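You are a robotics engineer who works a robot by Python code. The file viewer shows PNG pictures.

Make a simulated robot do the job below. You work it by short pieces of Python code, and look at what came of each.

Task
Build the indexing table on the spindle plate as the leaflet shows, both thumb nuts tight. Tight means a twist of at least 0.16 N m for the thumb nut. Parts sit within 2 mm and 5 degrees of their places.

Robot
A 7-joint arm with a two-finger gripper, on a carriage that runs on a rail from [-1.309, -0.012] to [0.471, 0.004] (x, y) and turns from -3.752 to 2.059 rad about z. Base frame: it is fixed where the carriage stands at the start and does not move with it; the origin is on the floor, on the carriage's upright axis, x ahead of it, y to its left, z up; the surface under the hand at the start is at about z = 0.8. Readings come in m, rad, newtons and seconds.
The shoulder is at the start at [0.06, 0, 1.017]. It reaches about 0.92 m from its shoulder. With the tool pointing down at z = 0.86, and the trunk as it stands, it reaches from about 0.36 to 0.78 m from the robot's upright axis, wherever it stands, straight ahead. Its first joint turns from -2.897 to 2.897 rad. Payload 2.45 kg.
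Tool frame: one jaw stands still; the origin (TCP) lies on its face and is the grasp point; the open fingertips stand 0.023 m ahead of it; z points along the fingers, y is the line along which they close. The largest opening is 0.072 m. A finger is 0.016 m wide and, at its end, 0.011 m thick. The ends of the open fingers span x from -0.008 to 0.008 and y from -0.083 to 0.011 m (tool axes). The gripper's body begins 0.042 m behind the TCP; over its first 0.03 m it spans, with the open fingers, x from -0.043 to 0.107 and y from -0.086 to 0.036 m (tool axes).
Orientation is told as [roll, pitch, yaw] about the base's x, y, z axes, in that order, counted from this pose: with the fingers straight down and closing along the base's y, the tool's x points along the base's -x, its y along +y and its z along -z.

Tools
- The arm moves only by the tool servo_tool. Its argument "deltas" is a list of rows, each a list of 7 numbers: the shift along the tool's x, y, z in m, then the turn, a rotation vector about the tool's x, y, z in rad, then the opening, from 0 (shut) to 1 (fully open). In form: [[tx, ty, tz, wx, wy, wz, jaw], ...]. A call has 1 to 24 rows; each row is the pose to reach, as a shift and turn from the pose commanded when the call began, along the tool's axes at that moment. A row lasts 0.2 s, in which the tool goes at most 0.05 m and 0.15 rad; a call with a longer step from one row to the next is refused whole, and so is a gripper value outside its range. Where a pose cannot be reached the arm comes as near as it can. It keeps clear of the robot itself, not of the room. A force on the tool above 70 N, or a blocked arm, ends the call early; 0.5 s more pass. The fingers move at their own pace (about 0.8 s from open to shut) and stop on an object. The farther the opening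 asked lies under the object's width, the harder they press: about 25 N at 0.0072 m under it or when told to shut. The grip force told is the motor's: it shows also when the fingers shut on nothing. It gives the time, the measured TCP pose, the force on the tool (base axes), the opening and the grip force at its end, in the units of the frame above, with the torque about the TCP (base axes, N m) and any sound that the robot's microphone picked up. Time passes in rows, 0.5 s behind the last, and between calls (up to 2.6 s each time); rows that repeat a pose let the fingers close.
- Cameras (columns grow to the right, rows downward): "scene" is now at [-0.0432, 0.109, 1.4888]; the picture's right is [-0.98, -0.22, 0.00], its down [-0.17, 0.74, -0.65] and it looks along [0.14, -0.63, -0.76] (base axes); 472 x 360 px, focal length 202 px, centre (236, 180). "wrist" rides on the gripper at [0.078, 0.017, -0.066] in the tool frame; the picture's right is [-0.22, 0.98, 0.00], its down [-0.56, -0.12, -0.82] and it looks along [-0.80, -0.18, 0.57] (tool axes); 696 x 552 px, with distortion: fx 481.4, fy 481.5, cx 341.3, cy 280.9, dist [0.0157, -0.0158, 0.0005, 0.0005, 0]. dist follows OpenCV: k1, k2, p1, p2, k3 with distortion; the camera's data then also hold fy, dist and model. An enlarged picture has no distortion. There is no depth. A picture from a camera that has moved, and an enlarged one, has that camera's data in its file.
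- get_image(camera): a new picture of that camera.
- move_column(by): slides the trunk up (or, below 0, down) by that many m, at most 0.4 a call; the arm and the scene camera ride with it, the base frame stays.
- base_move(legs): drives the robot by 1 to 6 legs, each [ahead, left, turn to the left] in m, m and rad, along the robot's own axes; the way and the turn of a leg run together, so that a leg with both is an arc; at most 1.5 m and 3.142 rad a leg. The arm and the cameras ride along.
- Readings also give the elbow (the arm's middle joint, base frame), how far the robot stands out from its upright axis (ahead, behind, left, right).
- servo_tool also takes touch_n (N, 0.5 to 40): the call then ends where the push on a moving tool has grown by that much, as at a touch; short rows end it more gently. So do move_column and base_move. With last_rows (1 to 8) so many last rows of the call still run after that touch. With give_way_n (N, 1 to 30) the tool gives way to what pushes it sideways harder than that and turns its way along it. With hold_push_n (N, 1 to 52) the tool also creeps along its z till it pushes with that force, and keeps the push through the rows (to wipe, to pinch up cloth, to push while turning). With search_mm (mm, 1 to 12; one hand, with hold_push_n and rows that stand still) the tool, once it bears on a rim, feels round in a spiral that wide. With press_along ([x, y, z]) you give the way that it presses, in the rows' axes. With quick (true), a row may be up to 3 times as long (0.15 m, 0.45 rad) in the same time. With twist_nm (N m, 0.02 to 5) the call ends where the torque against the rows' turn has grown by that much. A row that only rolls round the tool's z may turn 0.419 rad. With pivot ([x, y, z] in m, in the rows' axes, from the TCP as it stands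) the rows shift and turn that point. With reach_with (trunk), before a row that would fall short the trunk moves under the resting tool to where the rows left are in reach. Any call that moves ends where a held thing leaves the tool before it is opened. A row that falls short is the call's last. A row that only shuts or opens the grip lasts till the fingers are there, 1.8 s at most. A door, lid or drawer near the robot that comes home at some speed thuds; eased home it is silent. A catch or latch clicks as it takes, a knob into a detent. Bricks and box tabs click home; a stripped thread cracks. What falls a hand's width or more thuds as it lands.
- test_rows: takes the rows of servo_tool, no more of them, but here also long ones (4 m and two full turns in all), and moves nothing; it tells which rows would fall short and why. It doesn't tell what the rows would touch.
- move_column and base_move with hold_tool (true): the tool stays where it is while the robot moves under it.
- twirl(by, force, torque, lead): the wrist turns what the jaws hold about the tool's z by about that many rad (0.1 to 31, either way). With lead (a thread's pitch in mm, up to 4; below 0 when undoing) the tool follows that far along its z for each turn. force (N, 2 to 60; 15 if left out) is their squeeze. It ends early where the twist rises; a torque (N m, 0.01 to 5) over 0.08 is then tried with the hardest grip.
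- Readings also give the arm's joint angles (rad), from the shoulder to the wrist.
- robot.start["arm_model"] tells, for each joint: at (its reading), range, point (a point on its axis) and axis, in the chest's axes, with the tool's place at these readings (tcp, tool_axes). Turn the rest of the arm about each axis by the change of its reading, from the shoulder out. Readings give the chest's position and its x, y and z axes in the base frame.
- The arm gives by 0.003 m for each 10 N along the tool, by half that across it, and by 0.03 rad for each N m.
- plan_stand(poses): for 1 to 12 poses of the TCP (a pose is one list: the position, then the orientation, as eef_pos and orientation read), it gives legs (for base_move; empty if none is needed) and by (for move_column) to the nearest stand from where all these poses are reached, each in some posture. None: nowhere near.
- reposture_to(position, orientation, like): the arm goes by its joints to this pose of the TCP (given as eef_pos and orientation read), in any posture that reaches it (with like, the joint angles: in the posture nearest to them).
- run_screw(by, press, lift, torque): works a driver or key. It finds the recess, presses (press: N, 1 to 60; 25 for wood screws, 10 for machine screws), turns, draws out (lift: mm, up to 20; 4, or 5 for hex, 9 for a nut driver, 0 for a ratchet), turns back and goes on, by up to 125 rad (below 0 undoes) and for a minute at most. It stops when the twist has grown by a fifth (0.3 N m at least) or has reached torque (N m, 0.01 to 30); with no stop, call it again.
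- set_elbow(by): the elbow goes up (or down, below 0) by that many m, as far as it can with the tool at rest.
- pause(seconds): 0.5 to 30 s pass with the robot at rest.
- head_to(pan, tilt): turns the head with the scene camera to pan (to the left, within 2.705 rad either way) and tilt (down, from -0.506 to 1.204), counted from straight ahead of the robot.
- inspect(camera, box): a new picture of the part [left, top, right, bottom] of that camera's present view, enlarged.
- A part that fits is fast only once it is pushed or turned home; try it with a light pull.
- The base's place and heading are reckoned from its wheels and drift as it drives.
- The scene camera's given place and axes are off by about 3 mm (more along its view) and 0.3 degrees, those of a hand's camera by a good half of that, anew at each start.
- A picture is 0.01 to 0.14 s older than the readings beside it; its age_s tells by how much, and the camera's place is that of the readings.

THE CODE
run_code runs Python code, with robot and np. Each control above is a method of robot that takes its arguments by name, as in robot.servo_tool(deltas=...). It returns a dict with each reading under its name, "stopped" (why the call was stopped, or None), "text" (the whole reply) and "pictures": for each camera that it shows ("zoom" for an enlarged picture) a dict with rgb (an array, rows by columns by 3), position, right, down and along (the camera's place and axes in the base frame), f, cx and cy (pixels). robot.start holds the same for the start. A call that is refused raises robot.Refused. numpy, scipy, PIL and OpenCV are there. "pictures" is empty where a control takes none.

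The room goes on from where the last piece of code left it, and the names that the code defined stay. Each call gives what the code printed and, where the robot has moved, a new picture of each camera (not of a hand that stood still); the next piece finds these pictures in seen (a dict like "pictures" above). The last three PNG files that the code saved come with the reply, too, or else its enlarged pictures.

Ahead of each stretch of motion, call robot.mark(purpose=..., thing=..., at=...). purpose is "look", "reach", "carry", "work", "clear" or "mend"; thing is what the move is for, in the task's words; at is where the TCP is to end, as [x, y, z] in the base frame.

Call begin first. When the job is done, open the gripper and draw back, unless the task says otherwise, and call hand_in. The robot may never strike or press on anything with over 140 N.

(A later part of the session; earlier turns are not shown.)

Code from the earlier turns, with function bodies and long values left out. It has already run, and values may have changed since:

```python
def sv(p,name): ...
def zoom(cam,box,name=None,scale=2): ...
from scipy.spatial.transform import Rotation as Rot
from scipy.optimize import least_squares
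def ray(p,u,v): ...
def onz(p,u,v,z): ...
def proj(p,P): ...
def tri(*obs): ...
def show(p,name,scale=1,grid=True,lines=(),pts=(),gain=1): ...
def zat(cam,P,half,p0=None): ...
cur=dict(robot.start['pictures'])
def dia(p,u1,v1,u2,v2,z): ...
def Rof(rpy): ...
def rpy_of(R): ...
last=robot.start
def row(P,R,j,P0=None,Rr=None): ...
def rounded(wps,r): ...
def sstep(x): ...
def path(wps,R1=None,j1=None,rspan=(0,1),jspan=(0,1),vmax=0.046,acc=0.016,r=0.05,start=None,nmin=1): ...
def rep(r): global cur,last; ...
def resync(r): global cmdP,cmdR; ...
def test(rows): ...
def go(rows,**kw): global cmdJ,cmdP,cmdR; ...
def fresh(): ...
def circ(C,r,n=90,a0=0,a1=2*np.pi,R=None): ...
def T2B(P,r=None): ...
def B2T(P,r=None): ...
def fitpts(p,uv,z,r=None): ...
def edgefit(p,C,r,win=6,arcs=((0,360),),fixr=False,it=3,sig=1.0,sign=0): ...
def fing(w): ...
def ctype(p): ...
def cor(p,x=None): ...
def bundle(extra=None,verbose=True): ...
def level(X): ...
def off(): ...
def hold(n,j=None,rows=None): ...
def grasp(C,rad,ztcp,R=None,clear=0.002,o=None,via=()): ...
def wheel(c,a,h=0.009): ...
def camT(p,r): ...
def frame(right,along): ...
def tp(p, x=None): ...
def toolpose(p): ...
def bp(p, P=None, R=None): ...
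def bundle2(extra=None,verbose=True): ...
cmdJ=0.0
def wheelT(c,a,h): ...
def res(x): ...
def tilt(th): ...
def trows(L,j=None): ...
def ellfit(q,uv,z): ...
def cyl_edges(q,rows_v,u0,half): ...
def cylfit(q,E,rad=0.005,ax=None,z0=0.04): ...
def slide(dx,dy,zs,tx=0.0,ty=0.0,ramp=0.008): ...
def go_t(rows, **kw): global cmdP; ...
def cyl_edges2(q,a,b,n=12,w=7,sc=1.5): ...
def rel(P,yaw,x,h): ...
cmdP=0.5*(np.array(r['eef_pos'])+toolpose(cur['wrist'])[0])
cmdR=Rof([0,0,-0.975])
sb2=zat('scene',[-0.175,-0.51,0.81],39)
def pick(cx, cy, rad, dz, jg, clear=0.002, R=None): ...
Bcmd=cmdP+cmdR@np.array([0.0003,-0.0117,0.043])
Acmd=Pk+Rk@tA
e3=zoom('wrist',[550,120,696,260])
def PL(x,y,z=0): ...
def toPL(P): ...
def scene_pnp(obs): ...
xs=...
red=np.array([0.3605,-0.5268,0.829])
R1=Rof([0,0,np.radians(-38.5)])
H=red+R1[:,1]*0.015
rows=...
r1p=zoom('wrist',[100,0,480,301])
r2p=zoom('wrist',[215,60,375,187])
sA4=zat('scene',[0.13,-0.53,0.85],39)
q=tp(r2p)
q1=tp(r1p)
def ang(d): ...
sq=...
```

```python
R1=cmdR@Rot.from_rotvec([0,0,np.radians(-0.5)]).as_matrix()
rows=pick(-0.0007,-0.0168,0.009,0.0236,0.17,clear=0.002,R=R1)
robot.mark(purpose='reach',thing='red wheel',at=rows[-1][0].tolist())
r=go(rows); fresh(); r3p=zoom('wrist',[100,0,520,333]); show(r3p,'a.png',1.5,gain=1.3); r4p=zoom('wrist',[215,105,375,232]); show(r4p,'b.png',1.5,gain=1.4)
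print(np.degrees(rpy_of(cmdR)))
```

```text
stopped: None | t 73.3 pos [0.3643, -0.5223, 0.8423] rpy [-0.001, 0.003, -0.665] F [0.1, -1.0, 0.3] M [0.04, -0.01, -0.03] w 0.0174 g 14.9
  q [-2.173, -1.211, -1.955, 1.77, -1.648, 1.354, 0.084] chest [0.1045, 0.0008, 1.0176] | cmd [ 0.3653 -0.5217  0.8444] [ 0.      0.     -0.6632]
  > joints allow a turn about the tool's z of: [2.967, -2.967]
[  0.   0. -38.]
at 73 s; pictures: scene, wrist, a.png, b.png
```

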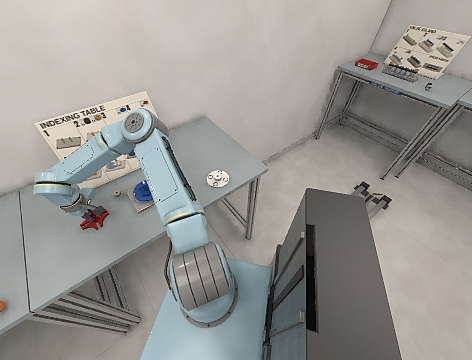

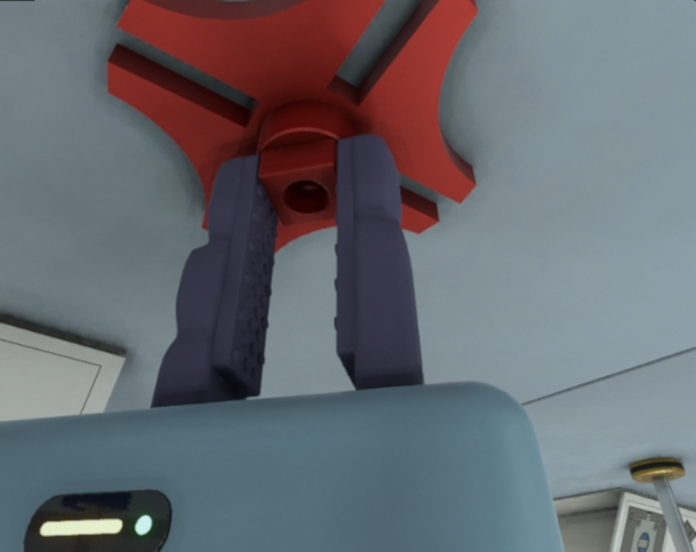

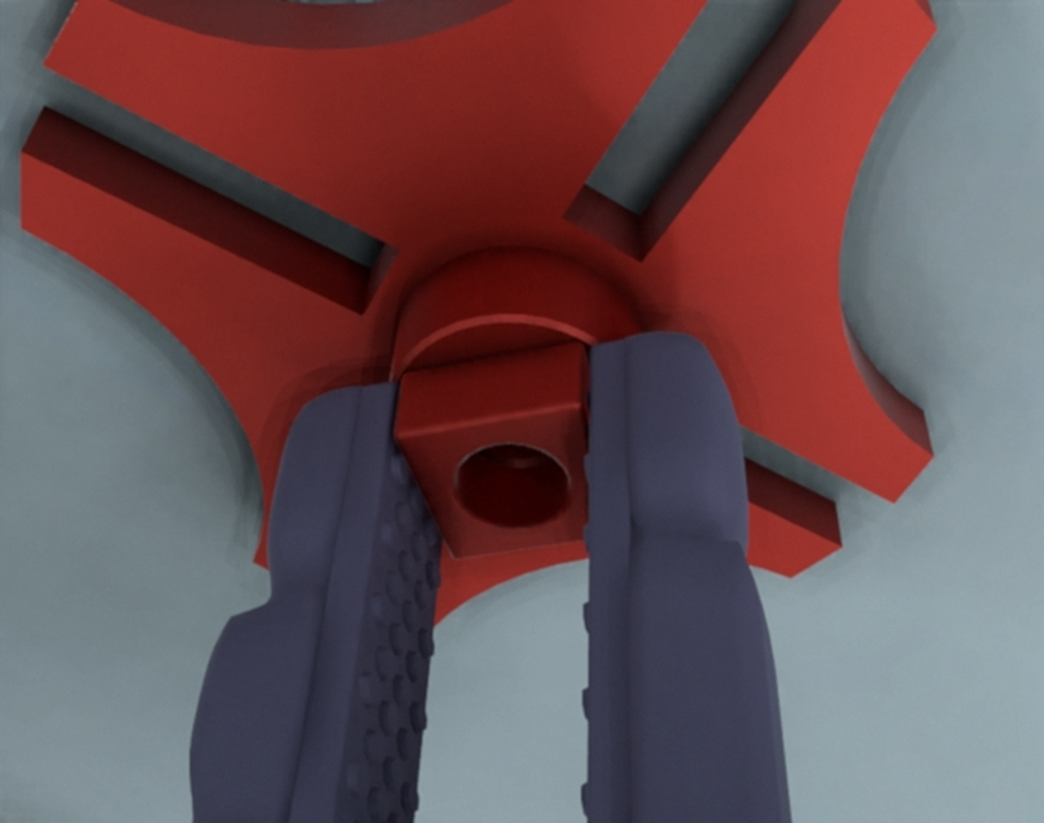

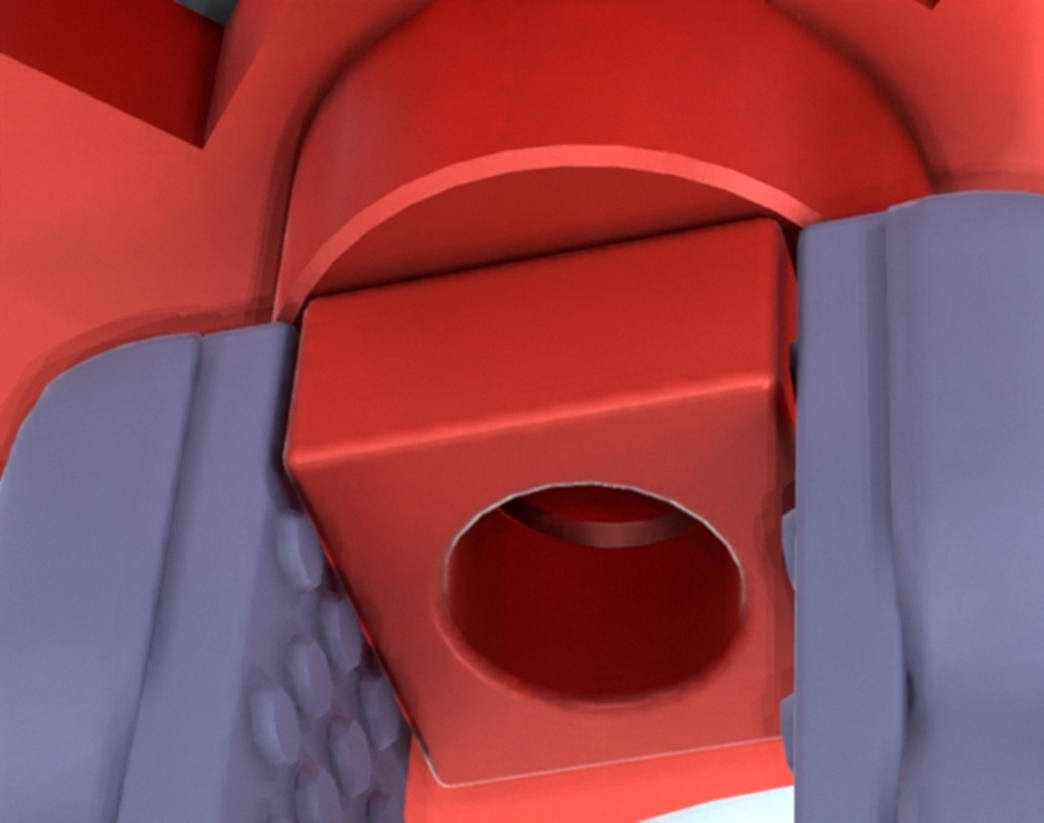

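```python
q1=tp(r3p)
def wheelpose(q1,obs,z):
    # obs: (slot index, radial, across, u, v) ; slots at 45+90k degrees in the tool frame
    def res(x):
        out=[]
        for k,which,s,u,v in obs:
            a=np.radians(45+90*k)+x[3]; rr=x[4] if which=='tip' else x[5]
            P=x[:3]+rr*np.array([np.cos(a),np.sin(a),0])+s*x[6]*np.array([-np.sin(a),np.cos(a),0])
            out+=list(proj(q1,P)*1.5-[u,v])
        return np.r_[out,(x[2]-z)/0.0003]
    s=least_squares(res,[0,-.0087,z,0,.0493,.0155,.0042],x_scale=.001); return s.x,np.abs(s.fun).max()
obs=[(3,'tip',1,44,66),(3,'tip',-1,22,150),(3,'in',1,398,249),(3,'in',-1,363,314),(0,'in',-1,565,217),(0,'in',1,642,262),(1,'tip',-1,895,502),(1,'tip',1,843,546)]
print(wheelpose(q1,obs,0.034))
print(ellfit(tp(r4p),[(444,580),(485,512),(590,483),(695,515),(746,598),(710,668),(608,704),(490,665)],0.0145)[:2])
inh=np.array([0.0,-0.0087,0.0425]); R1=Rof([0,0,np.radians(-89.2)])
H=Bcmd+[0,0,0.010]-R1@inh
rows=path([cmdP+[-0.01,0,0.115],H+[0.03,0,0.014],H],R1=R1,rspan=(0.2,0.85),r=0.06,vmax=0.032,acc=0.008)
print(np.array([x[0] for x in rows])); test(rows)
```

```text
(array([ 0.0002, -0.0085,  0.034 ,  0.001 ,  0.0493,  0.0162,  0.0045]), np.float64(1.6513969010953815))
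(array([-0.    , -0.0087,  0.0145]), np.float64(0.005603718497376173))
[[ 0.3649 -0.5217  0.8496]
 [ 0.3638 -0.5217  0.8622]
 [ 0.3621 -0.5217  0.8823]
 [ 0.3591 -0.5217  0.9097]
 [ 0.3479 -0.5219  0.937 ]
 [ 0.3238 -0.5223  0.9537]
 [ 0.2943 -0.5229  0.9569]
 [ 0.2645 -0.5235  0.9556]
 [ 0.2347 -0.5241  0.9544]
 [ 0.205  -0.5247  0.9532]
 [ 0.1752 -0.5253  0.9519]
 [ 0.1454 -0.5259  0.9498]
 [ 0.1189 -0.5263  0.9459]
 [ 0.1001 -0.5265  0.9412]
 [ 0.0889 -0.5265  0.9372]
 [ 0.0848 -0.5265  0.9355]]
16 rows: every row is in reach
at 73 s; pictures: scene, wrist
```

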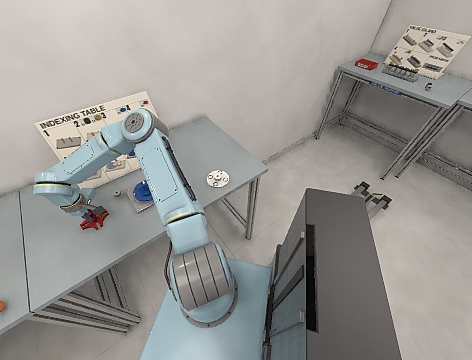

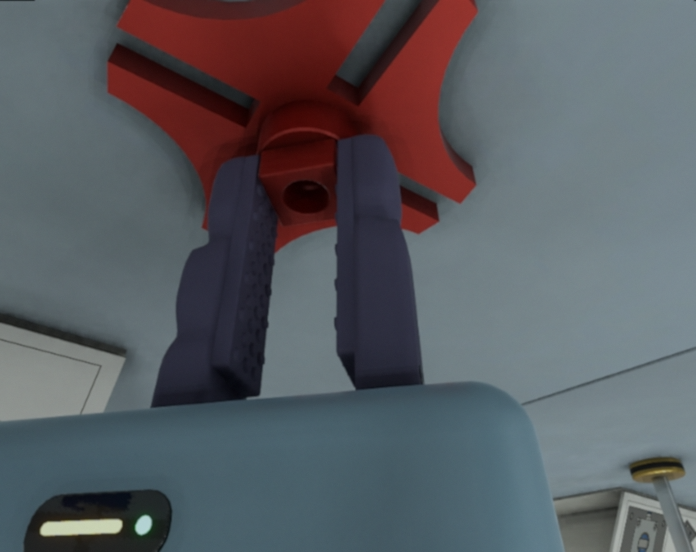

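```python
robot.mark(purpose='carry',thing='red wheel',at=[H[0],H[1],0.8705])
r=go(rows); fresh(); print(toolpose(cur['wrist'])[0],rpy_of(toolpose(cur['wrist'])[1]))
r5p=zoom('wrist',[100,0,520,333]); show(r5p,'a.png',1.5,gain=1.3)
r6p=zoom('wrist',[456,0,696,190]); show(r6p,'b.png',1.5,gain=1.3)
sA5=zat('scene',[0.11,-0.53,0.86],39); show(sA5,'c.png',2)
```

```text
stopped: None | t 77.0 pos [0.0846, -0.5254, 0.9333] rpy [0.002, -0.003, -1.558] F [0.5, -0.6, -0.7] M [0.01, 0.01, 0.01] w 0.0174 g 15.0
  q [-1.518, -1.019, -1.836, 1.887, -1.491, 1.401, 0.386] chest [0.1054, 0.0016, 1.0165] | cmd [ 0.0848 -0.5265  0.9355] [ 0.      0.     -1.5568]
  > joints allow a turn about the tool's z of: [2.618, -3.316]
[ 0.0838 -0.5266  0.9348] [ 0.0012 -0.0021 -1.5569]
at 77 s; pictures: scene, wrist, a.png, b.png, c.png
```

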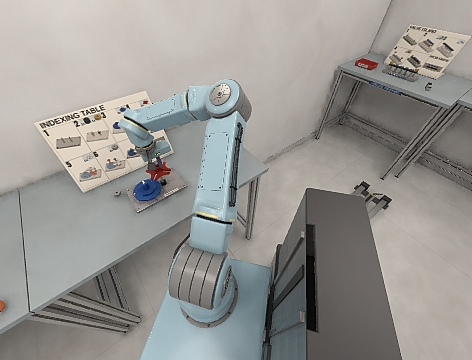

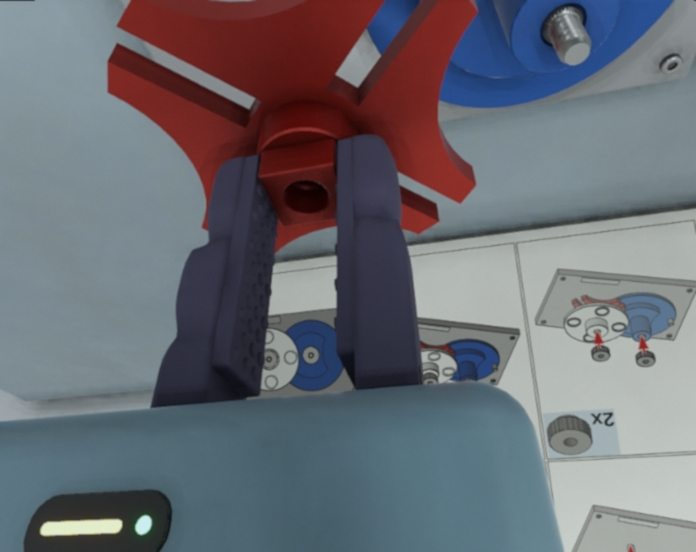

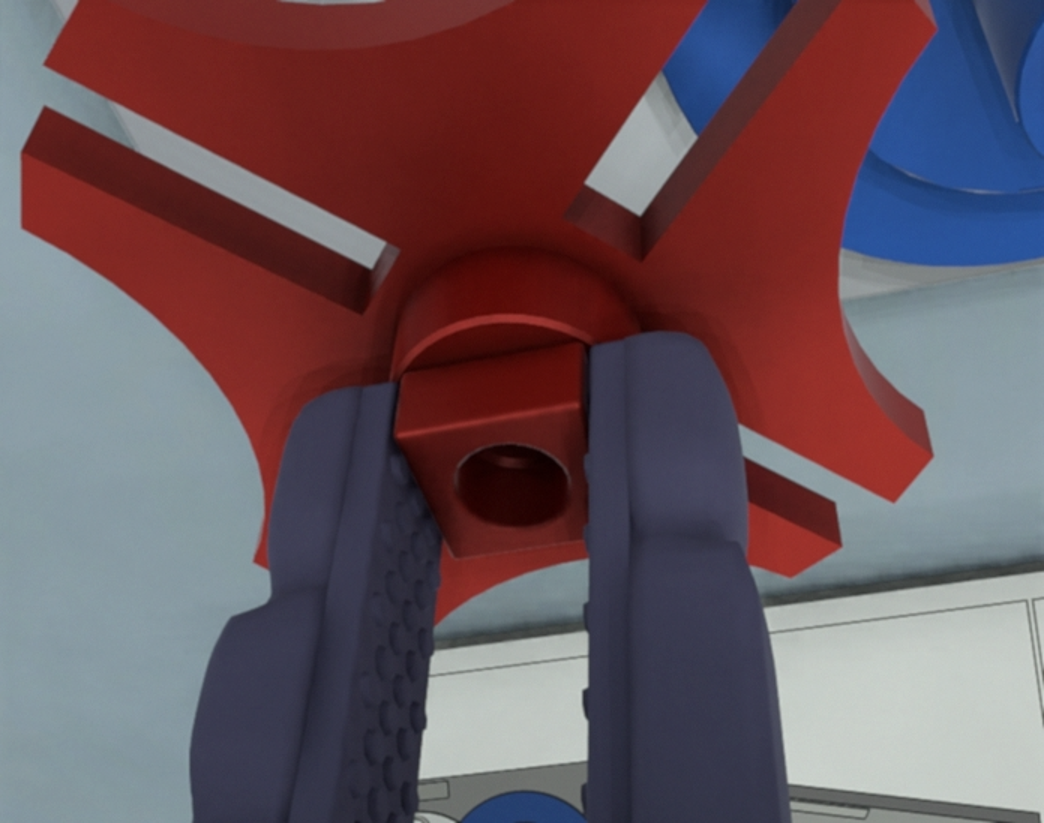

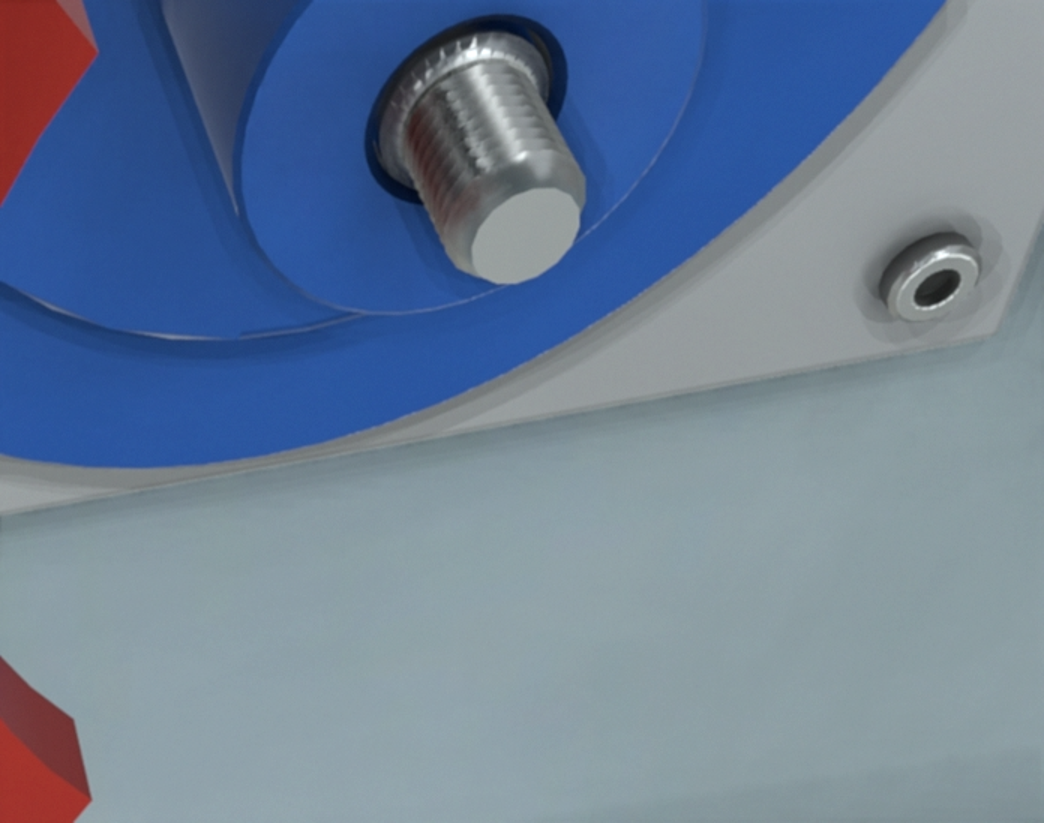

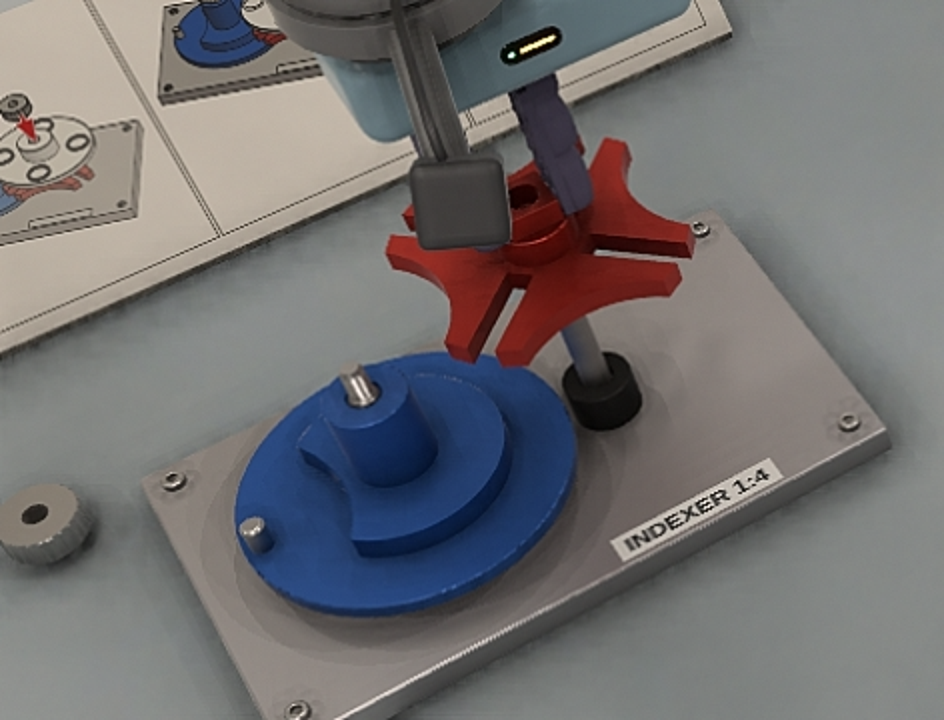

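```python
def posefit(pts,lines=(),circs=(),P0=None,R0_=None,sr=0.002):
    # true tool pose (base/commanded coordinates) from known plate features
    P0=cmdP if P0 is None else P0; R0_=cmdR if R0_ is None else R0_
    def un(x): return P0+x[:3],Rot.from_rotvec(x[3:]).as_matrix()@R0_
    def res(x):
        P,R=un(x); out=list(x[:3]/0.0015)+list(x[3:]/[sr,sr,0.005])
        for p,X_,u,v in pts:
            q=bp(p,P,R); d=(X_-q['position'])@q['along']; out+=list((proj(q,X_)-np.array([u,v])/1.5)/q['f']*d/0.0002)
        for p,yv,uv in lines:
            q=bp(p,P,R)
            for u,v in uv: out.append((toPL(onz(q,u/1.5,v/1.5,0.811))[1]-yv)/0.0003)
        for p,C,rad,uv in circs:
            q=bp(p,P,R)
            for u,v in uv: out.append((np.linalg.norm(onz(q,u/1.5,v/1.5,C[2])-C)-rad)/0.0002)
        return out
    s=least_squares(res,np.zeros(6),x_scale=.001,loss='soft_l1'); print('pose fit',s.x,np.round(s.fun,1)); return un(s.x)
P,R=posefit([(r6p,Acmd,526,236),(r6p,PL(.1,-.06,.003),937,289)],[(r6p,-0.0695,[(0,516),(480,430),(990,334)])],[(r6p,PL(.035,0,.0575),0.014,[(233,170),(262,255),(380,315),(600,222),(690,90),(706,10),(265,50)])])
print('bore',toPL(P+R@inh),'yaw',np.degrees(rpy_of(R)))
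qs=cor(sA5,xs); print('scene',toPL(onz(qs,522/2,196/2,P[2]-0.0145)))
```

```text
pose fit [-0.0006  0.0007 -0.0012  0.      0.0002  0.0021] [-0.4  0.5 -0.8  0.   0.1  0.4  0.1 -0.4 -0.1 -1.6  0.1 -0.   1.7  0.  -0.9  0.2  0.1 -0.1  0.3  0.6]
bore [-0.0356  0.0007  0.0807] yaw [ -0.0139   0.003  -89.0784]
scene [-0.0354  0.0007  0.1087]
at 77 s; pictures: none, as the robot has not moved
```

```python
d=cmdR.T@np.array([0.0005,-0.0007,0])
zs=[0.003,0.008,0.013,0.017,0.0205,0.023,0.0255,0.029,0.034,0.039,0.044,0.049,0.052,0.054,0.056,0.058,0.060,0.0618,0.0633,0.0648,0.0663,0.0678]
rows=slide(d[0],d[1],zs,ramp=0.003); z_start=last['eef_pos'][2]
robot.mark(purpose='carry',thing='red wheel',at=[*rows[-1][0][:2],0.8705])
r=go_t(rows,touch_n=6); fresh(); print(toolpose(cur['wrist'])[0],cmdP)
r7p=zoom('wrist',[330,0,696,290]); show(r7p,'a.png',1.5,gain=1.3)
sA6=zat('scene',[0.11,-0.53,0.85],39); show(sA6,'b.png',2)
```

```text
stopped: stopped in row 16: the force on the tool changed by as much as was asked; the commanded pose now lies on the row's line, as far along as the tool got | t 80.7 pos [0.0844, -0.5271, 0.8786] rpy [0.0, -0.002, -1.558] F [-0.9, 0.7, -1.7] M [0.01, 0.01, -0.01] w 0.0174 g 15.3
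  q [-1.55, -1.098, -1.918, 1.915, -1.571, 1.318, 0.476] chest [0.1053, 0.0017, 1.0164] | cmd [ 0.0844 -0.5271  0.8786] [ 0.      0.     -1.5568]
  > joints allow a turn about the tool's z of: [2.443, -3.491]
  > stopped in row 16: the force on the tool changed by as much as was asked; the commanded pose now lies on the row's line, as far along as the tool got
[ 0.0849 -0.5268  0.8787] [ 0.0853 -0.5272  0.8807]
at 81 s; pictures: scene, wrist, a.png, b.png
```

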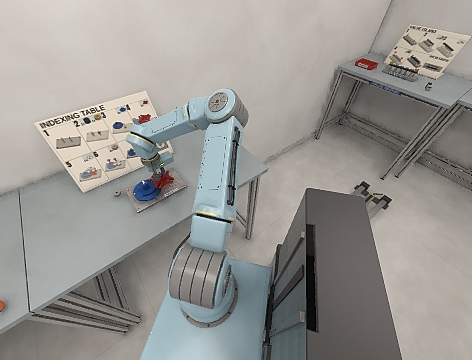

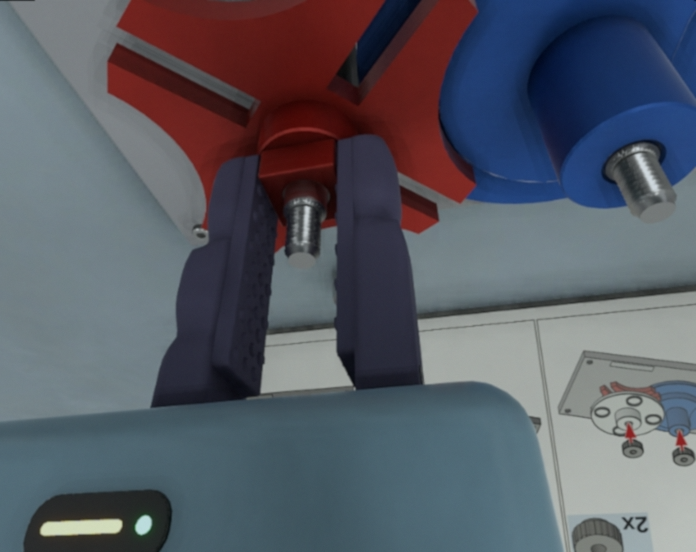

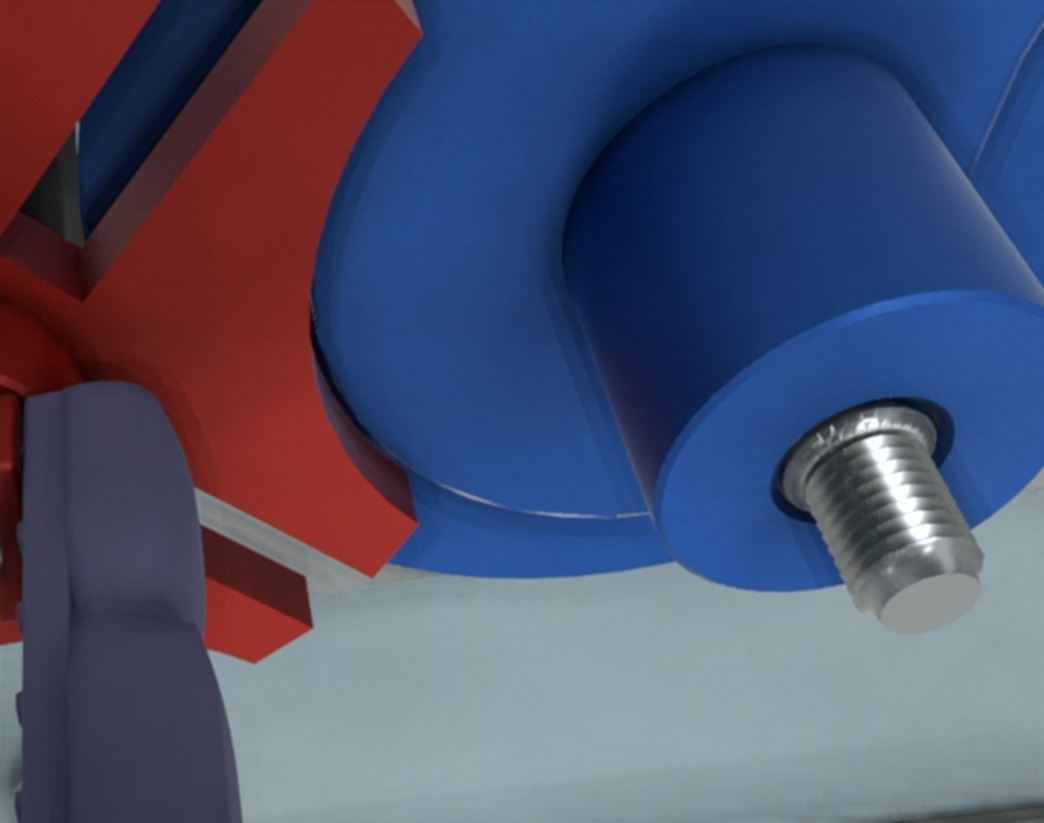

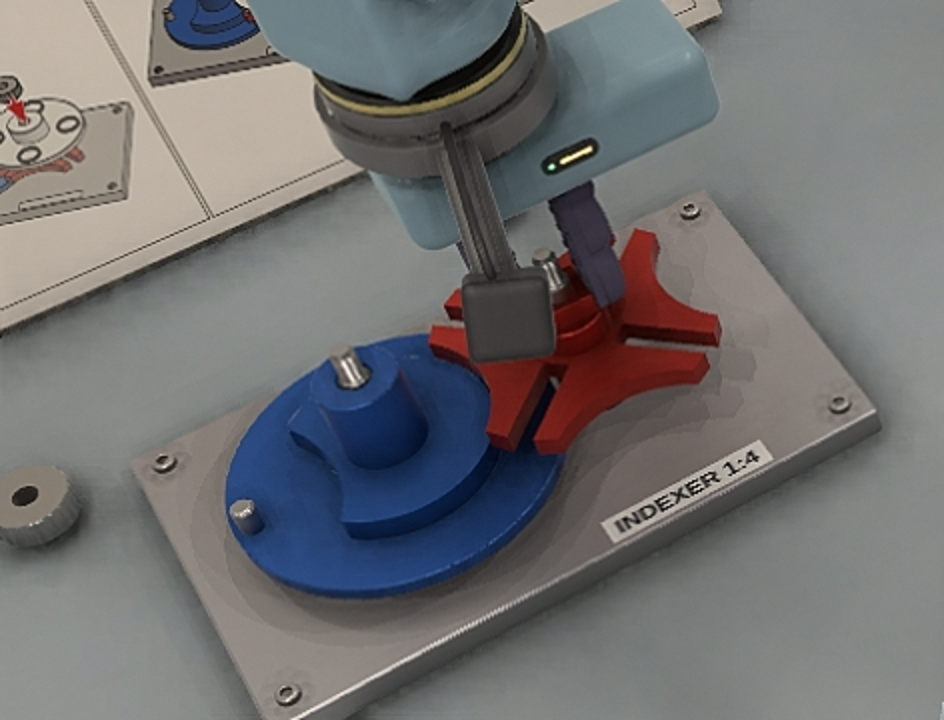

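```python
r8p=zoom('wrist',[420,110,560,221]); show(r8p,'a.png',1.5,gain=1.6)
r9p=zoom('wrist',[400,0,540,111]); show(r9p,'b.png',1.5,gain=1.6)
r10=zoom('wrist',[230,165,380,284]); show(r10,'c.png',1.5,gain=1.3)
q=tp(r7p)
for z in (-0.0045,-0.0035,-0.0025): print('tipA',z,onz(q,930/1.5,603/1.5,z),'hub',ellfit(q,[(655,520),(680,430),(760,355),(860,308),(960,290),(1030,298),(780,592),(690,570),(1000,507)],z+0.0150)[:2])
```

```text
tipA -0.0045 [-0.0004  0.0617 -0.0045] hub (array([-0.0009,  0.0621,  0.0105]), np.float64(0.014207844779294827))
tipA -0.0035 [-0.0016  0.0624 -0.0035] hub (array([-0.0019,  0.0626,  0.0115]), np.float64(0.014388174113006887))
tipA -0.0025 [-0.0029  0.063  -0.0025] hub (array([-0.0029,  0.0632,  0.0125]), np.float64(0.014568501696117063))
at 81 s; pictures: a.png, b.png, c.png
```

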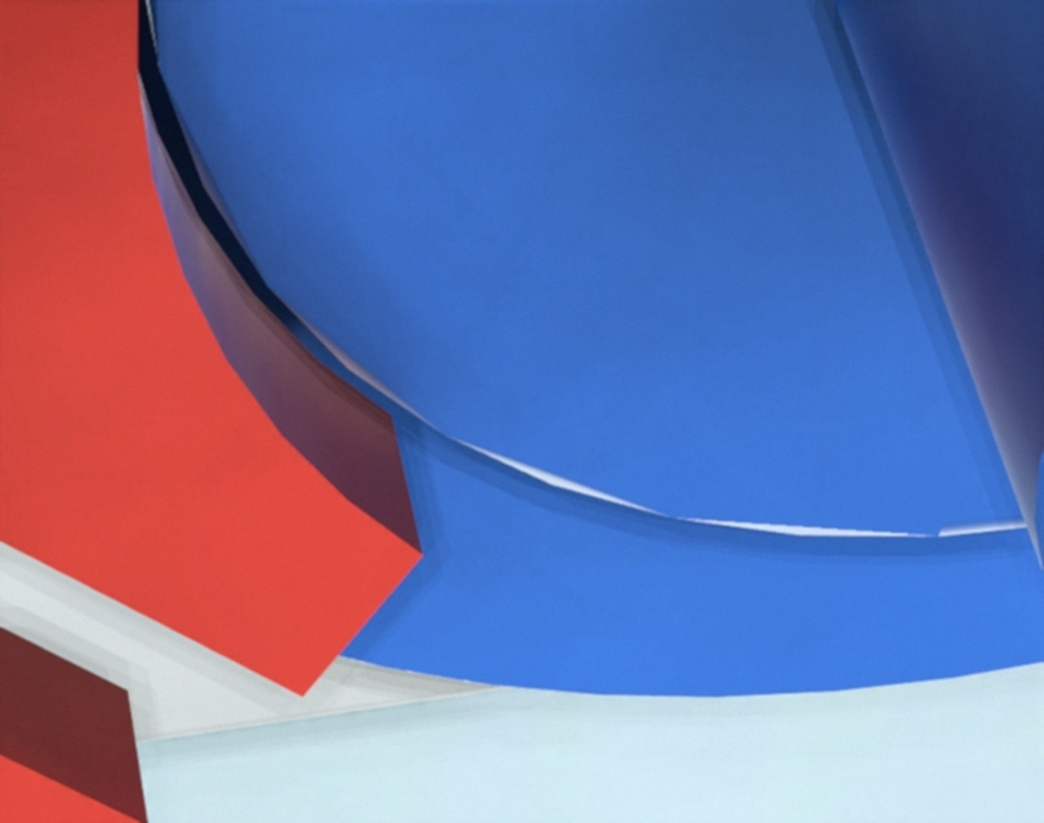

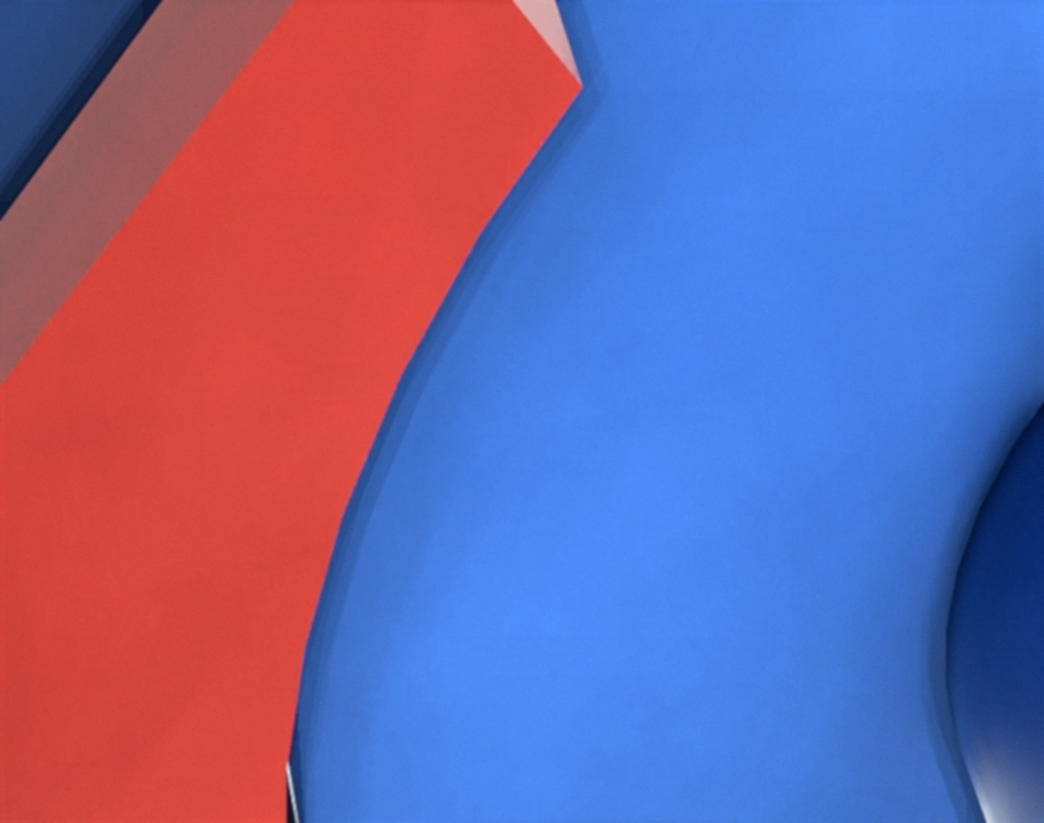

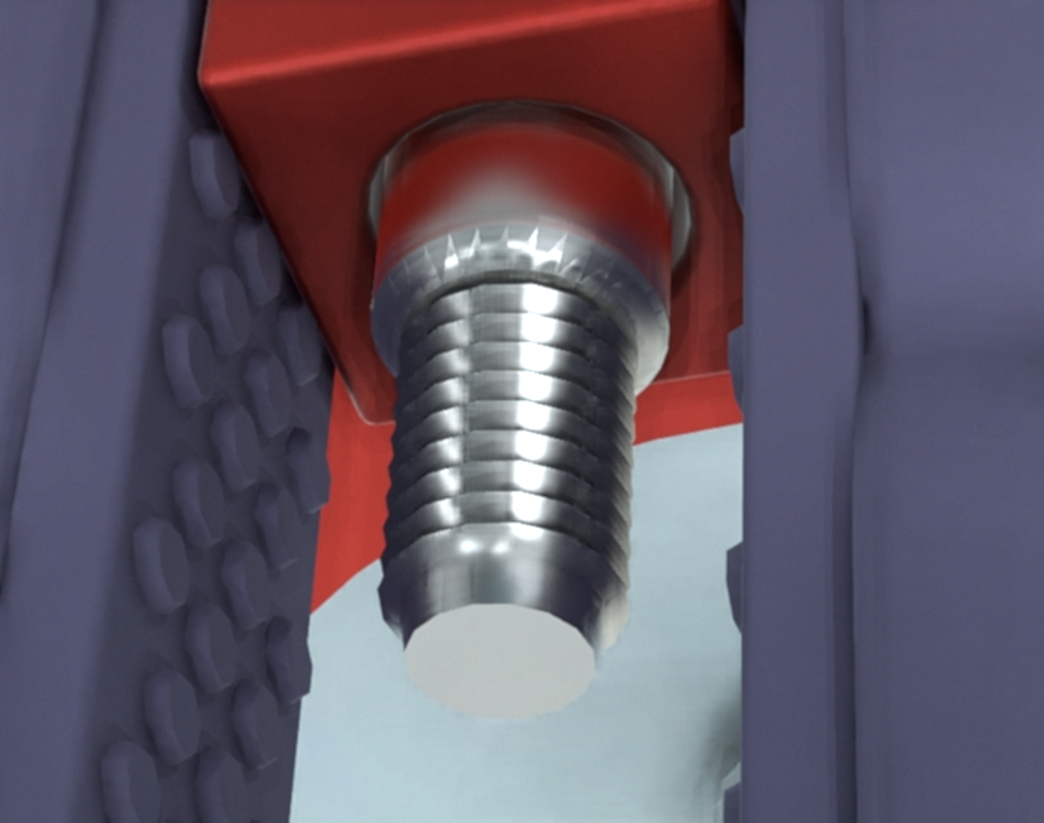

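```python
for z in (-0.0055,-0.005,-0.0045,-0.004):
    tb=onz(tp(r10),500/1.5,660/1.5,z); ta=onz(tp(r7p),930/1.5,603/1.5,z); print(z,tb,ta,np.linalg.norm(ta-tb),ang(ta-tb))
hub=ellfit(tp(r7p),[(655,520),(680,430),(760,355),(860,308),(960,290),(1030,298),(780,592),(690,570),(1000,507)],0.0095); print(hub)
for zt in (0.034,0.0345):
    hn=onz(tp(r9p),583/1.5,86/1.5,zt); hf=onz(tp(r8p),423/1.5,553/1.5,zt); hfb=onz(tp(r8p),392/1.5,418/1.5,zt+0.008)
    print(zt,hn,hf,hfb,[np.linalg.norm((h-hub[0])[:2]) for h in (hn,hf,hfb)])
    arc=[onz(tp(r9p),u/1.5,v/1.5,zt) for u,v in ((583,86),(478,235),(400,378),(343,515),(308,645),(288,760))]+[onz(tp(r8p),u/1.5,v/1.5,zt) for u,v in ((138,65),(152,180),(183,275),(227,360),(282,437),(348,500),(423,553))]
    print(np.array([np.linalg.norm((h-hub[0])[:2]) for h in arc]))
for z in (0.0415,0.042,0.0425,0.043):
    pts=[(157,62),(205,190),(262,283),(350,372),(435,430),(550,487),(670,517),(800,534),(935,537)]
    C,rr,e=ellfit(tp(r8p),pts,z); print('lock',z,C,rr,np.array([np.linalg.norm((onz(tp(r8p),u/1.5,v/1.5,z)-hub[0])[:2]) for u,v in pts]))
```

```text
-0.0055 [ 0.0011 -0.0085 -0.0055] [ 0.0009  0.061  -0.0055] 0.06945702918122 90.2
-0.005 [ 0.0005 -0.0087 -0.005 ] [ 0.0002  0.0613 -0.005 ] 0.07001030093625532 90.2
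-0.0045 [-0.0002 -0.0089 -0.0045] [-0.0004  0.0617 -0.0045] 0.07056357269129063 90.2
-0.004 [-0.0008 -0.0091 -0.004 ] [-0.001  0.062 -0.004] 0.07111684444632595 90.2
(array([0.0001, 0.0615, 0.0095]), np.float64(0.014027512835894125), np.float64(9.495484285273158e-05))
0.034 [0.0248 0.0342 0.034 ] [-0.0245  0.0342  0.034 ] [-0.0249  0.0342  0.042 ] [np.float64(0.03674572243380065), np.float64(0.03679469921279419), np.float64(0.03698225197630385)]
[0.0367 0.0368 0.0368 0.0368 0.0367 0.0368 0.0368 0.0369 0.0369 0.0368 0.0369 0.0368 0.0368]
0.0345 [0.0245 0.0343 0.0345] [-0.025   0.0343  0.0345] [-0.0253  0.0343  0.0425] [np.float64(0.03650793766109424), np.float64(0.03707726712981004), np.float64(0.037247763972647605)]
[0.0365 0.0366 0.0366 0.0366 0.0366 0.0367 0.0367 0.0369 0.0369 0.037  0.0371 0.0371 0.0371]
lock 0.0415 [-0.0003  0.0614  0.0415] 0.035873459422654824 [0.036  0.0361 0.0362 0.0362 0.0362 0.0364 0.0362 0.0362 0.0364]
lock 0.042 [-0.0007  0.0616  0.042 ] 0.03603703815933205 [0.036  0.0362 0.0363 0.0364 0.0365 0.0367 0.0366 0.0367 0.0368]
lock 0.0425 [-0.001   0.0618  0.0425] 0.036200616756436606 [0.0361 0.0363 0.0365 0.0367 0.0368 0.0371 0.037  0.0371 0.0373]
lock 0.043 [-0.0014  0.062   0.043 ] 0.036364203747141395 [0.0361 0.0364 0.0367 0.0369 0.037  0.0374 0.0374 0.0376 0.0378]
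at 81 s; pictures: none, as the robot has not moved
```

```python
def about(piv,deg,shift):
    Rr=Rot.from_rotvec([0,0,np.radians(deg)]).as_matrix(); piv=np.array(piv)
    return (cmdP+cmdR@(piv-Rr@piv+np.array(shift)),cmdR@Rr,cmdJ)
pv=[0,-0.0087,0]
rows=[about(pv,0.4,(0.0002,-0.0005,z)) for z in (-0.0003,0.001,0.002,0.0035,0.005,0.0065,0.008,0.0092,0.0104,0.0116,0.0128)]
robot.mark(purpose='carry',thing='red wheel',at=[*rows[-1][0][:2],0.8705])
r=go_t(rows,touch_n=8); fresh(); print(toolpose(cur['wrist'])[0],cmdP)
r7p=zoom('wrist',[330,0,696,290]); show(r7p,'a.png',1.5,gain=1.3)
```

```text
stopped: stopped in row 11: the force on the tool changed by as much as was asked; the commanded pose now lies on the row's line, as far along as the tool got | t 83.5 pos [0.0837, -0.5272, 0.8718] rpy [-0.001, 0.0, -1.567] F [0.3, -0.9, 0.2] M [0.02, 0.02, -0.01] w 0.0174 g 14.7
  q [-1.555, -1.108, -1.929, 1.916, -1.581, 1.307, 0.496] chest [0.1053, 0.0017, 1.0164] | cmd [ 0.0837 -0.5272  0.8718] [ 0.      0.     -1.5638]
  > joints allow a turn about the tool's z of: [2.443, -3.491]
  > stopped in row 11: the force on the tool changed by as much as was asked; the commanded pose now lies on the row's line, as far along as the tool got
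[ 0.0859 -0.5269  0.8711] [ 0.0848 -0.5271  0.8739]
at 83 s; pictures: scene, wrist, a.png
```

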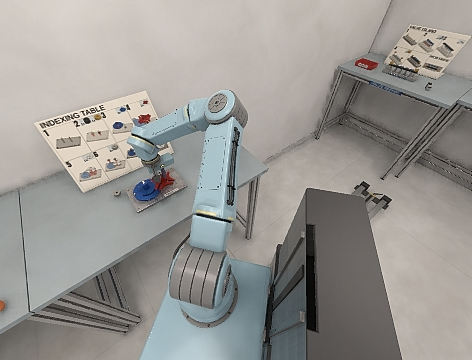

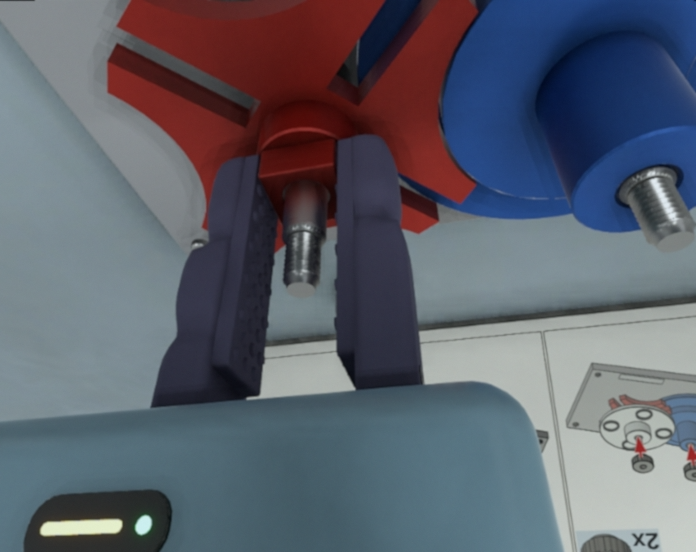

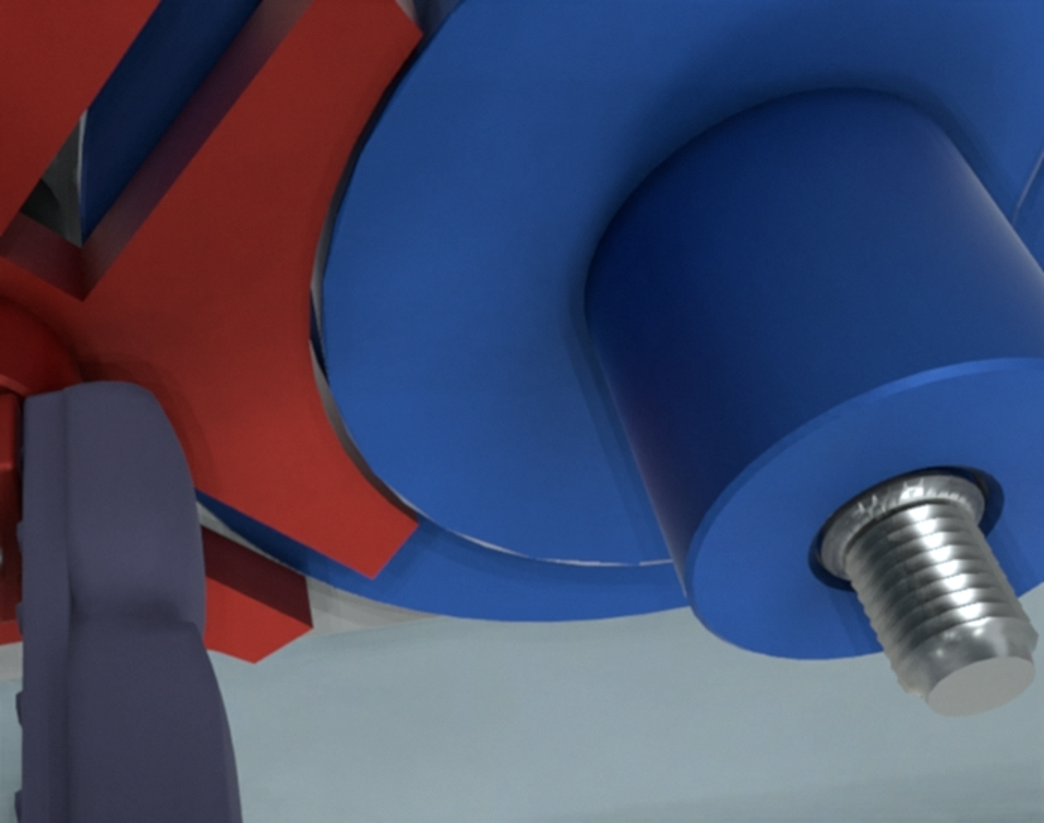

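```python
for z in (-0.014,-0.013,-0.012): print(z,onz(tp(cur['wrist']),300,289.5,z))
qs=cor(sb2,xs)
wd=[(375,570),(400,510),(470,467),(530,461),(610,492),(644,560),(600,630),(510,659),(420,635)]
print(fitpts(qs,np.array(wd)/2,0.811),[onz(qs,507/2,528/2,z) for z in (0.825,0.83)])
pk=np.array([onz(qs,u/2,v/2,0.812) for u,v in ((535,484),(604,570),(482,628),(416,539))]); print(pk.mean(0),np.degrees(np.arctan2(*(pk-pk.mean(0)).T[1::-1])))
white=np.array([-0.1312,-0.4135,0.827]); R1=Rof([0,0,np.radians(-49.5)])
H=white+R1[:,1]*0.024; H[2]=0.868
rows=trows([(0,0.001,0,0.36),(0,0.002,0,0.46)])
robot.mark(purpose='clear',thing='red wheel',at=(rows[-1][0]+[0,0,0.05]).tolist())
rows+=path([rows[-1][0]+[0,0,0.072],H+[0.04,-0.02,0.055],H],R1=R1,rspan=(0.3,0.9),start=rows[-1],j1=0.75,jspan=(0.45,0.8),acc=0.012,r=(0.028,0.06))
print(np.array([x[0] for x in rows])); test(rows)
r=go(rows); fresh(); print(toolpose(cur['wrist'])[0])
h1=zoom('wrist',[60,0,480,333]); show(h1,'a.png',1.5); sA7=zat('scene',[0.11,-0.53,0.85],39); show(sA7,'b.png',2)
sW=zat('scene',white,39); show(sW,'c.png',2)
```

```text
-0.014 [ 0.0025 -0.008  -0.014 ]
-0.013 [ 0.0011 -0.0085 -0.013 ]
-0.012 [-0.0003 -0.009  -0.012 ]
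(array([-0.1303, -0.4135,  0.811 ]), np.float64(0.048713133065784064), np.float64(0.0001747346866800628)) [array([-0.1308, -0.4151,  0.825 ]), array([-0.1286, -0.4112,  0.83  ])]
[-0.13  -0.414  0.812] [-138.9882  131.0532   40.7752  -48.7961]
[[ 0.0858 -0.5271  0.8739]
 [ 0.0868 -0.5271  0.8739]
 [ 0.0868 -0.5271  0.8817]
 [ 0.0868 -0.5271  0.9007]
 [ 0.0852 -0.526   0.9305]
 [ 0.0556 -0.5057  0.9415]
 [ 0.0206 -0.4818  0.9364]
 [-0.0145 -0.4579  0.9314]
 [-0.0492 -0.4346  0.9233]
 [-0.0796 -0.4158  0.9055]
 [-0.0988 -0.4051  0.8866]
 [-0.1092 -0.3998  0.8732]
 [-0.113  -0.3979  0.868 ]]
13 rows: every row is in reach
stopped: None | t 86.5 pos [-0.1137, -0.3974, 0.8643] rpy [0.0, 0.0, -0.867] F [-0.7, -0.4, 0.2] M [-0.05, 0.0, 0.0] w 0.0535 g 0.1
  q [-0.995, -1.07, -1.93, 2.089, -1.599, 1.225, -0.571] chest [0.1054, 0.0017, 1.017] | cmd [-0.113  -0.3979  0.868 ] [ 0.      0.     -0.8639]
  > joints allow a turn about the tool's z of: [3.491, -2.269]
[-0.1135 -0.3977  0.8648]
at 86 s; pictures: scene, wrist, a.png, b.png, c.png
```

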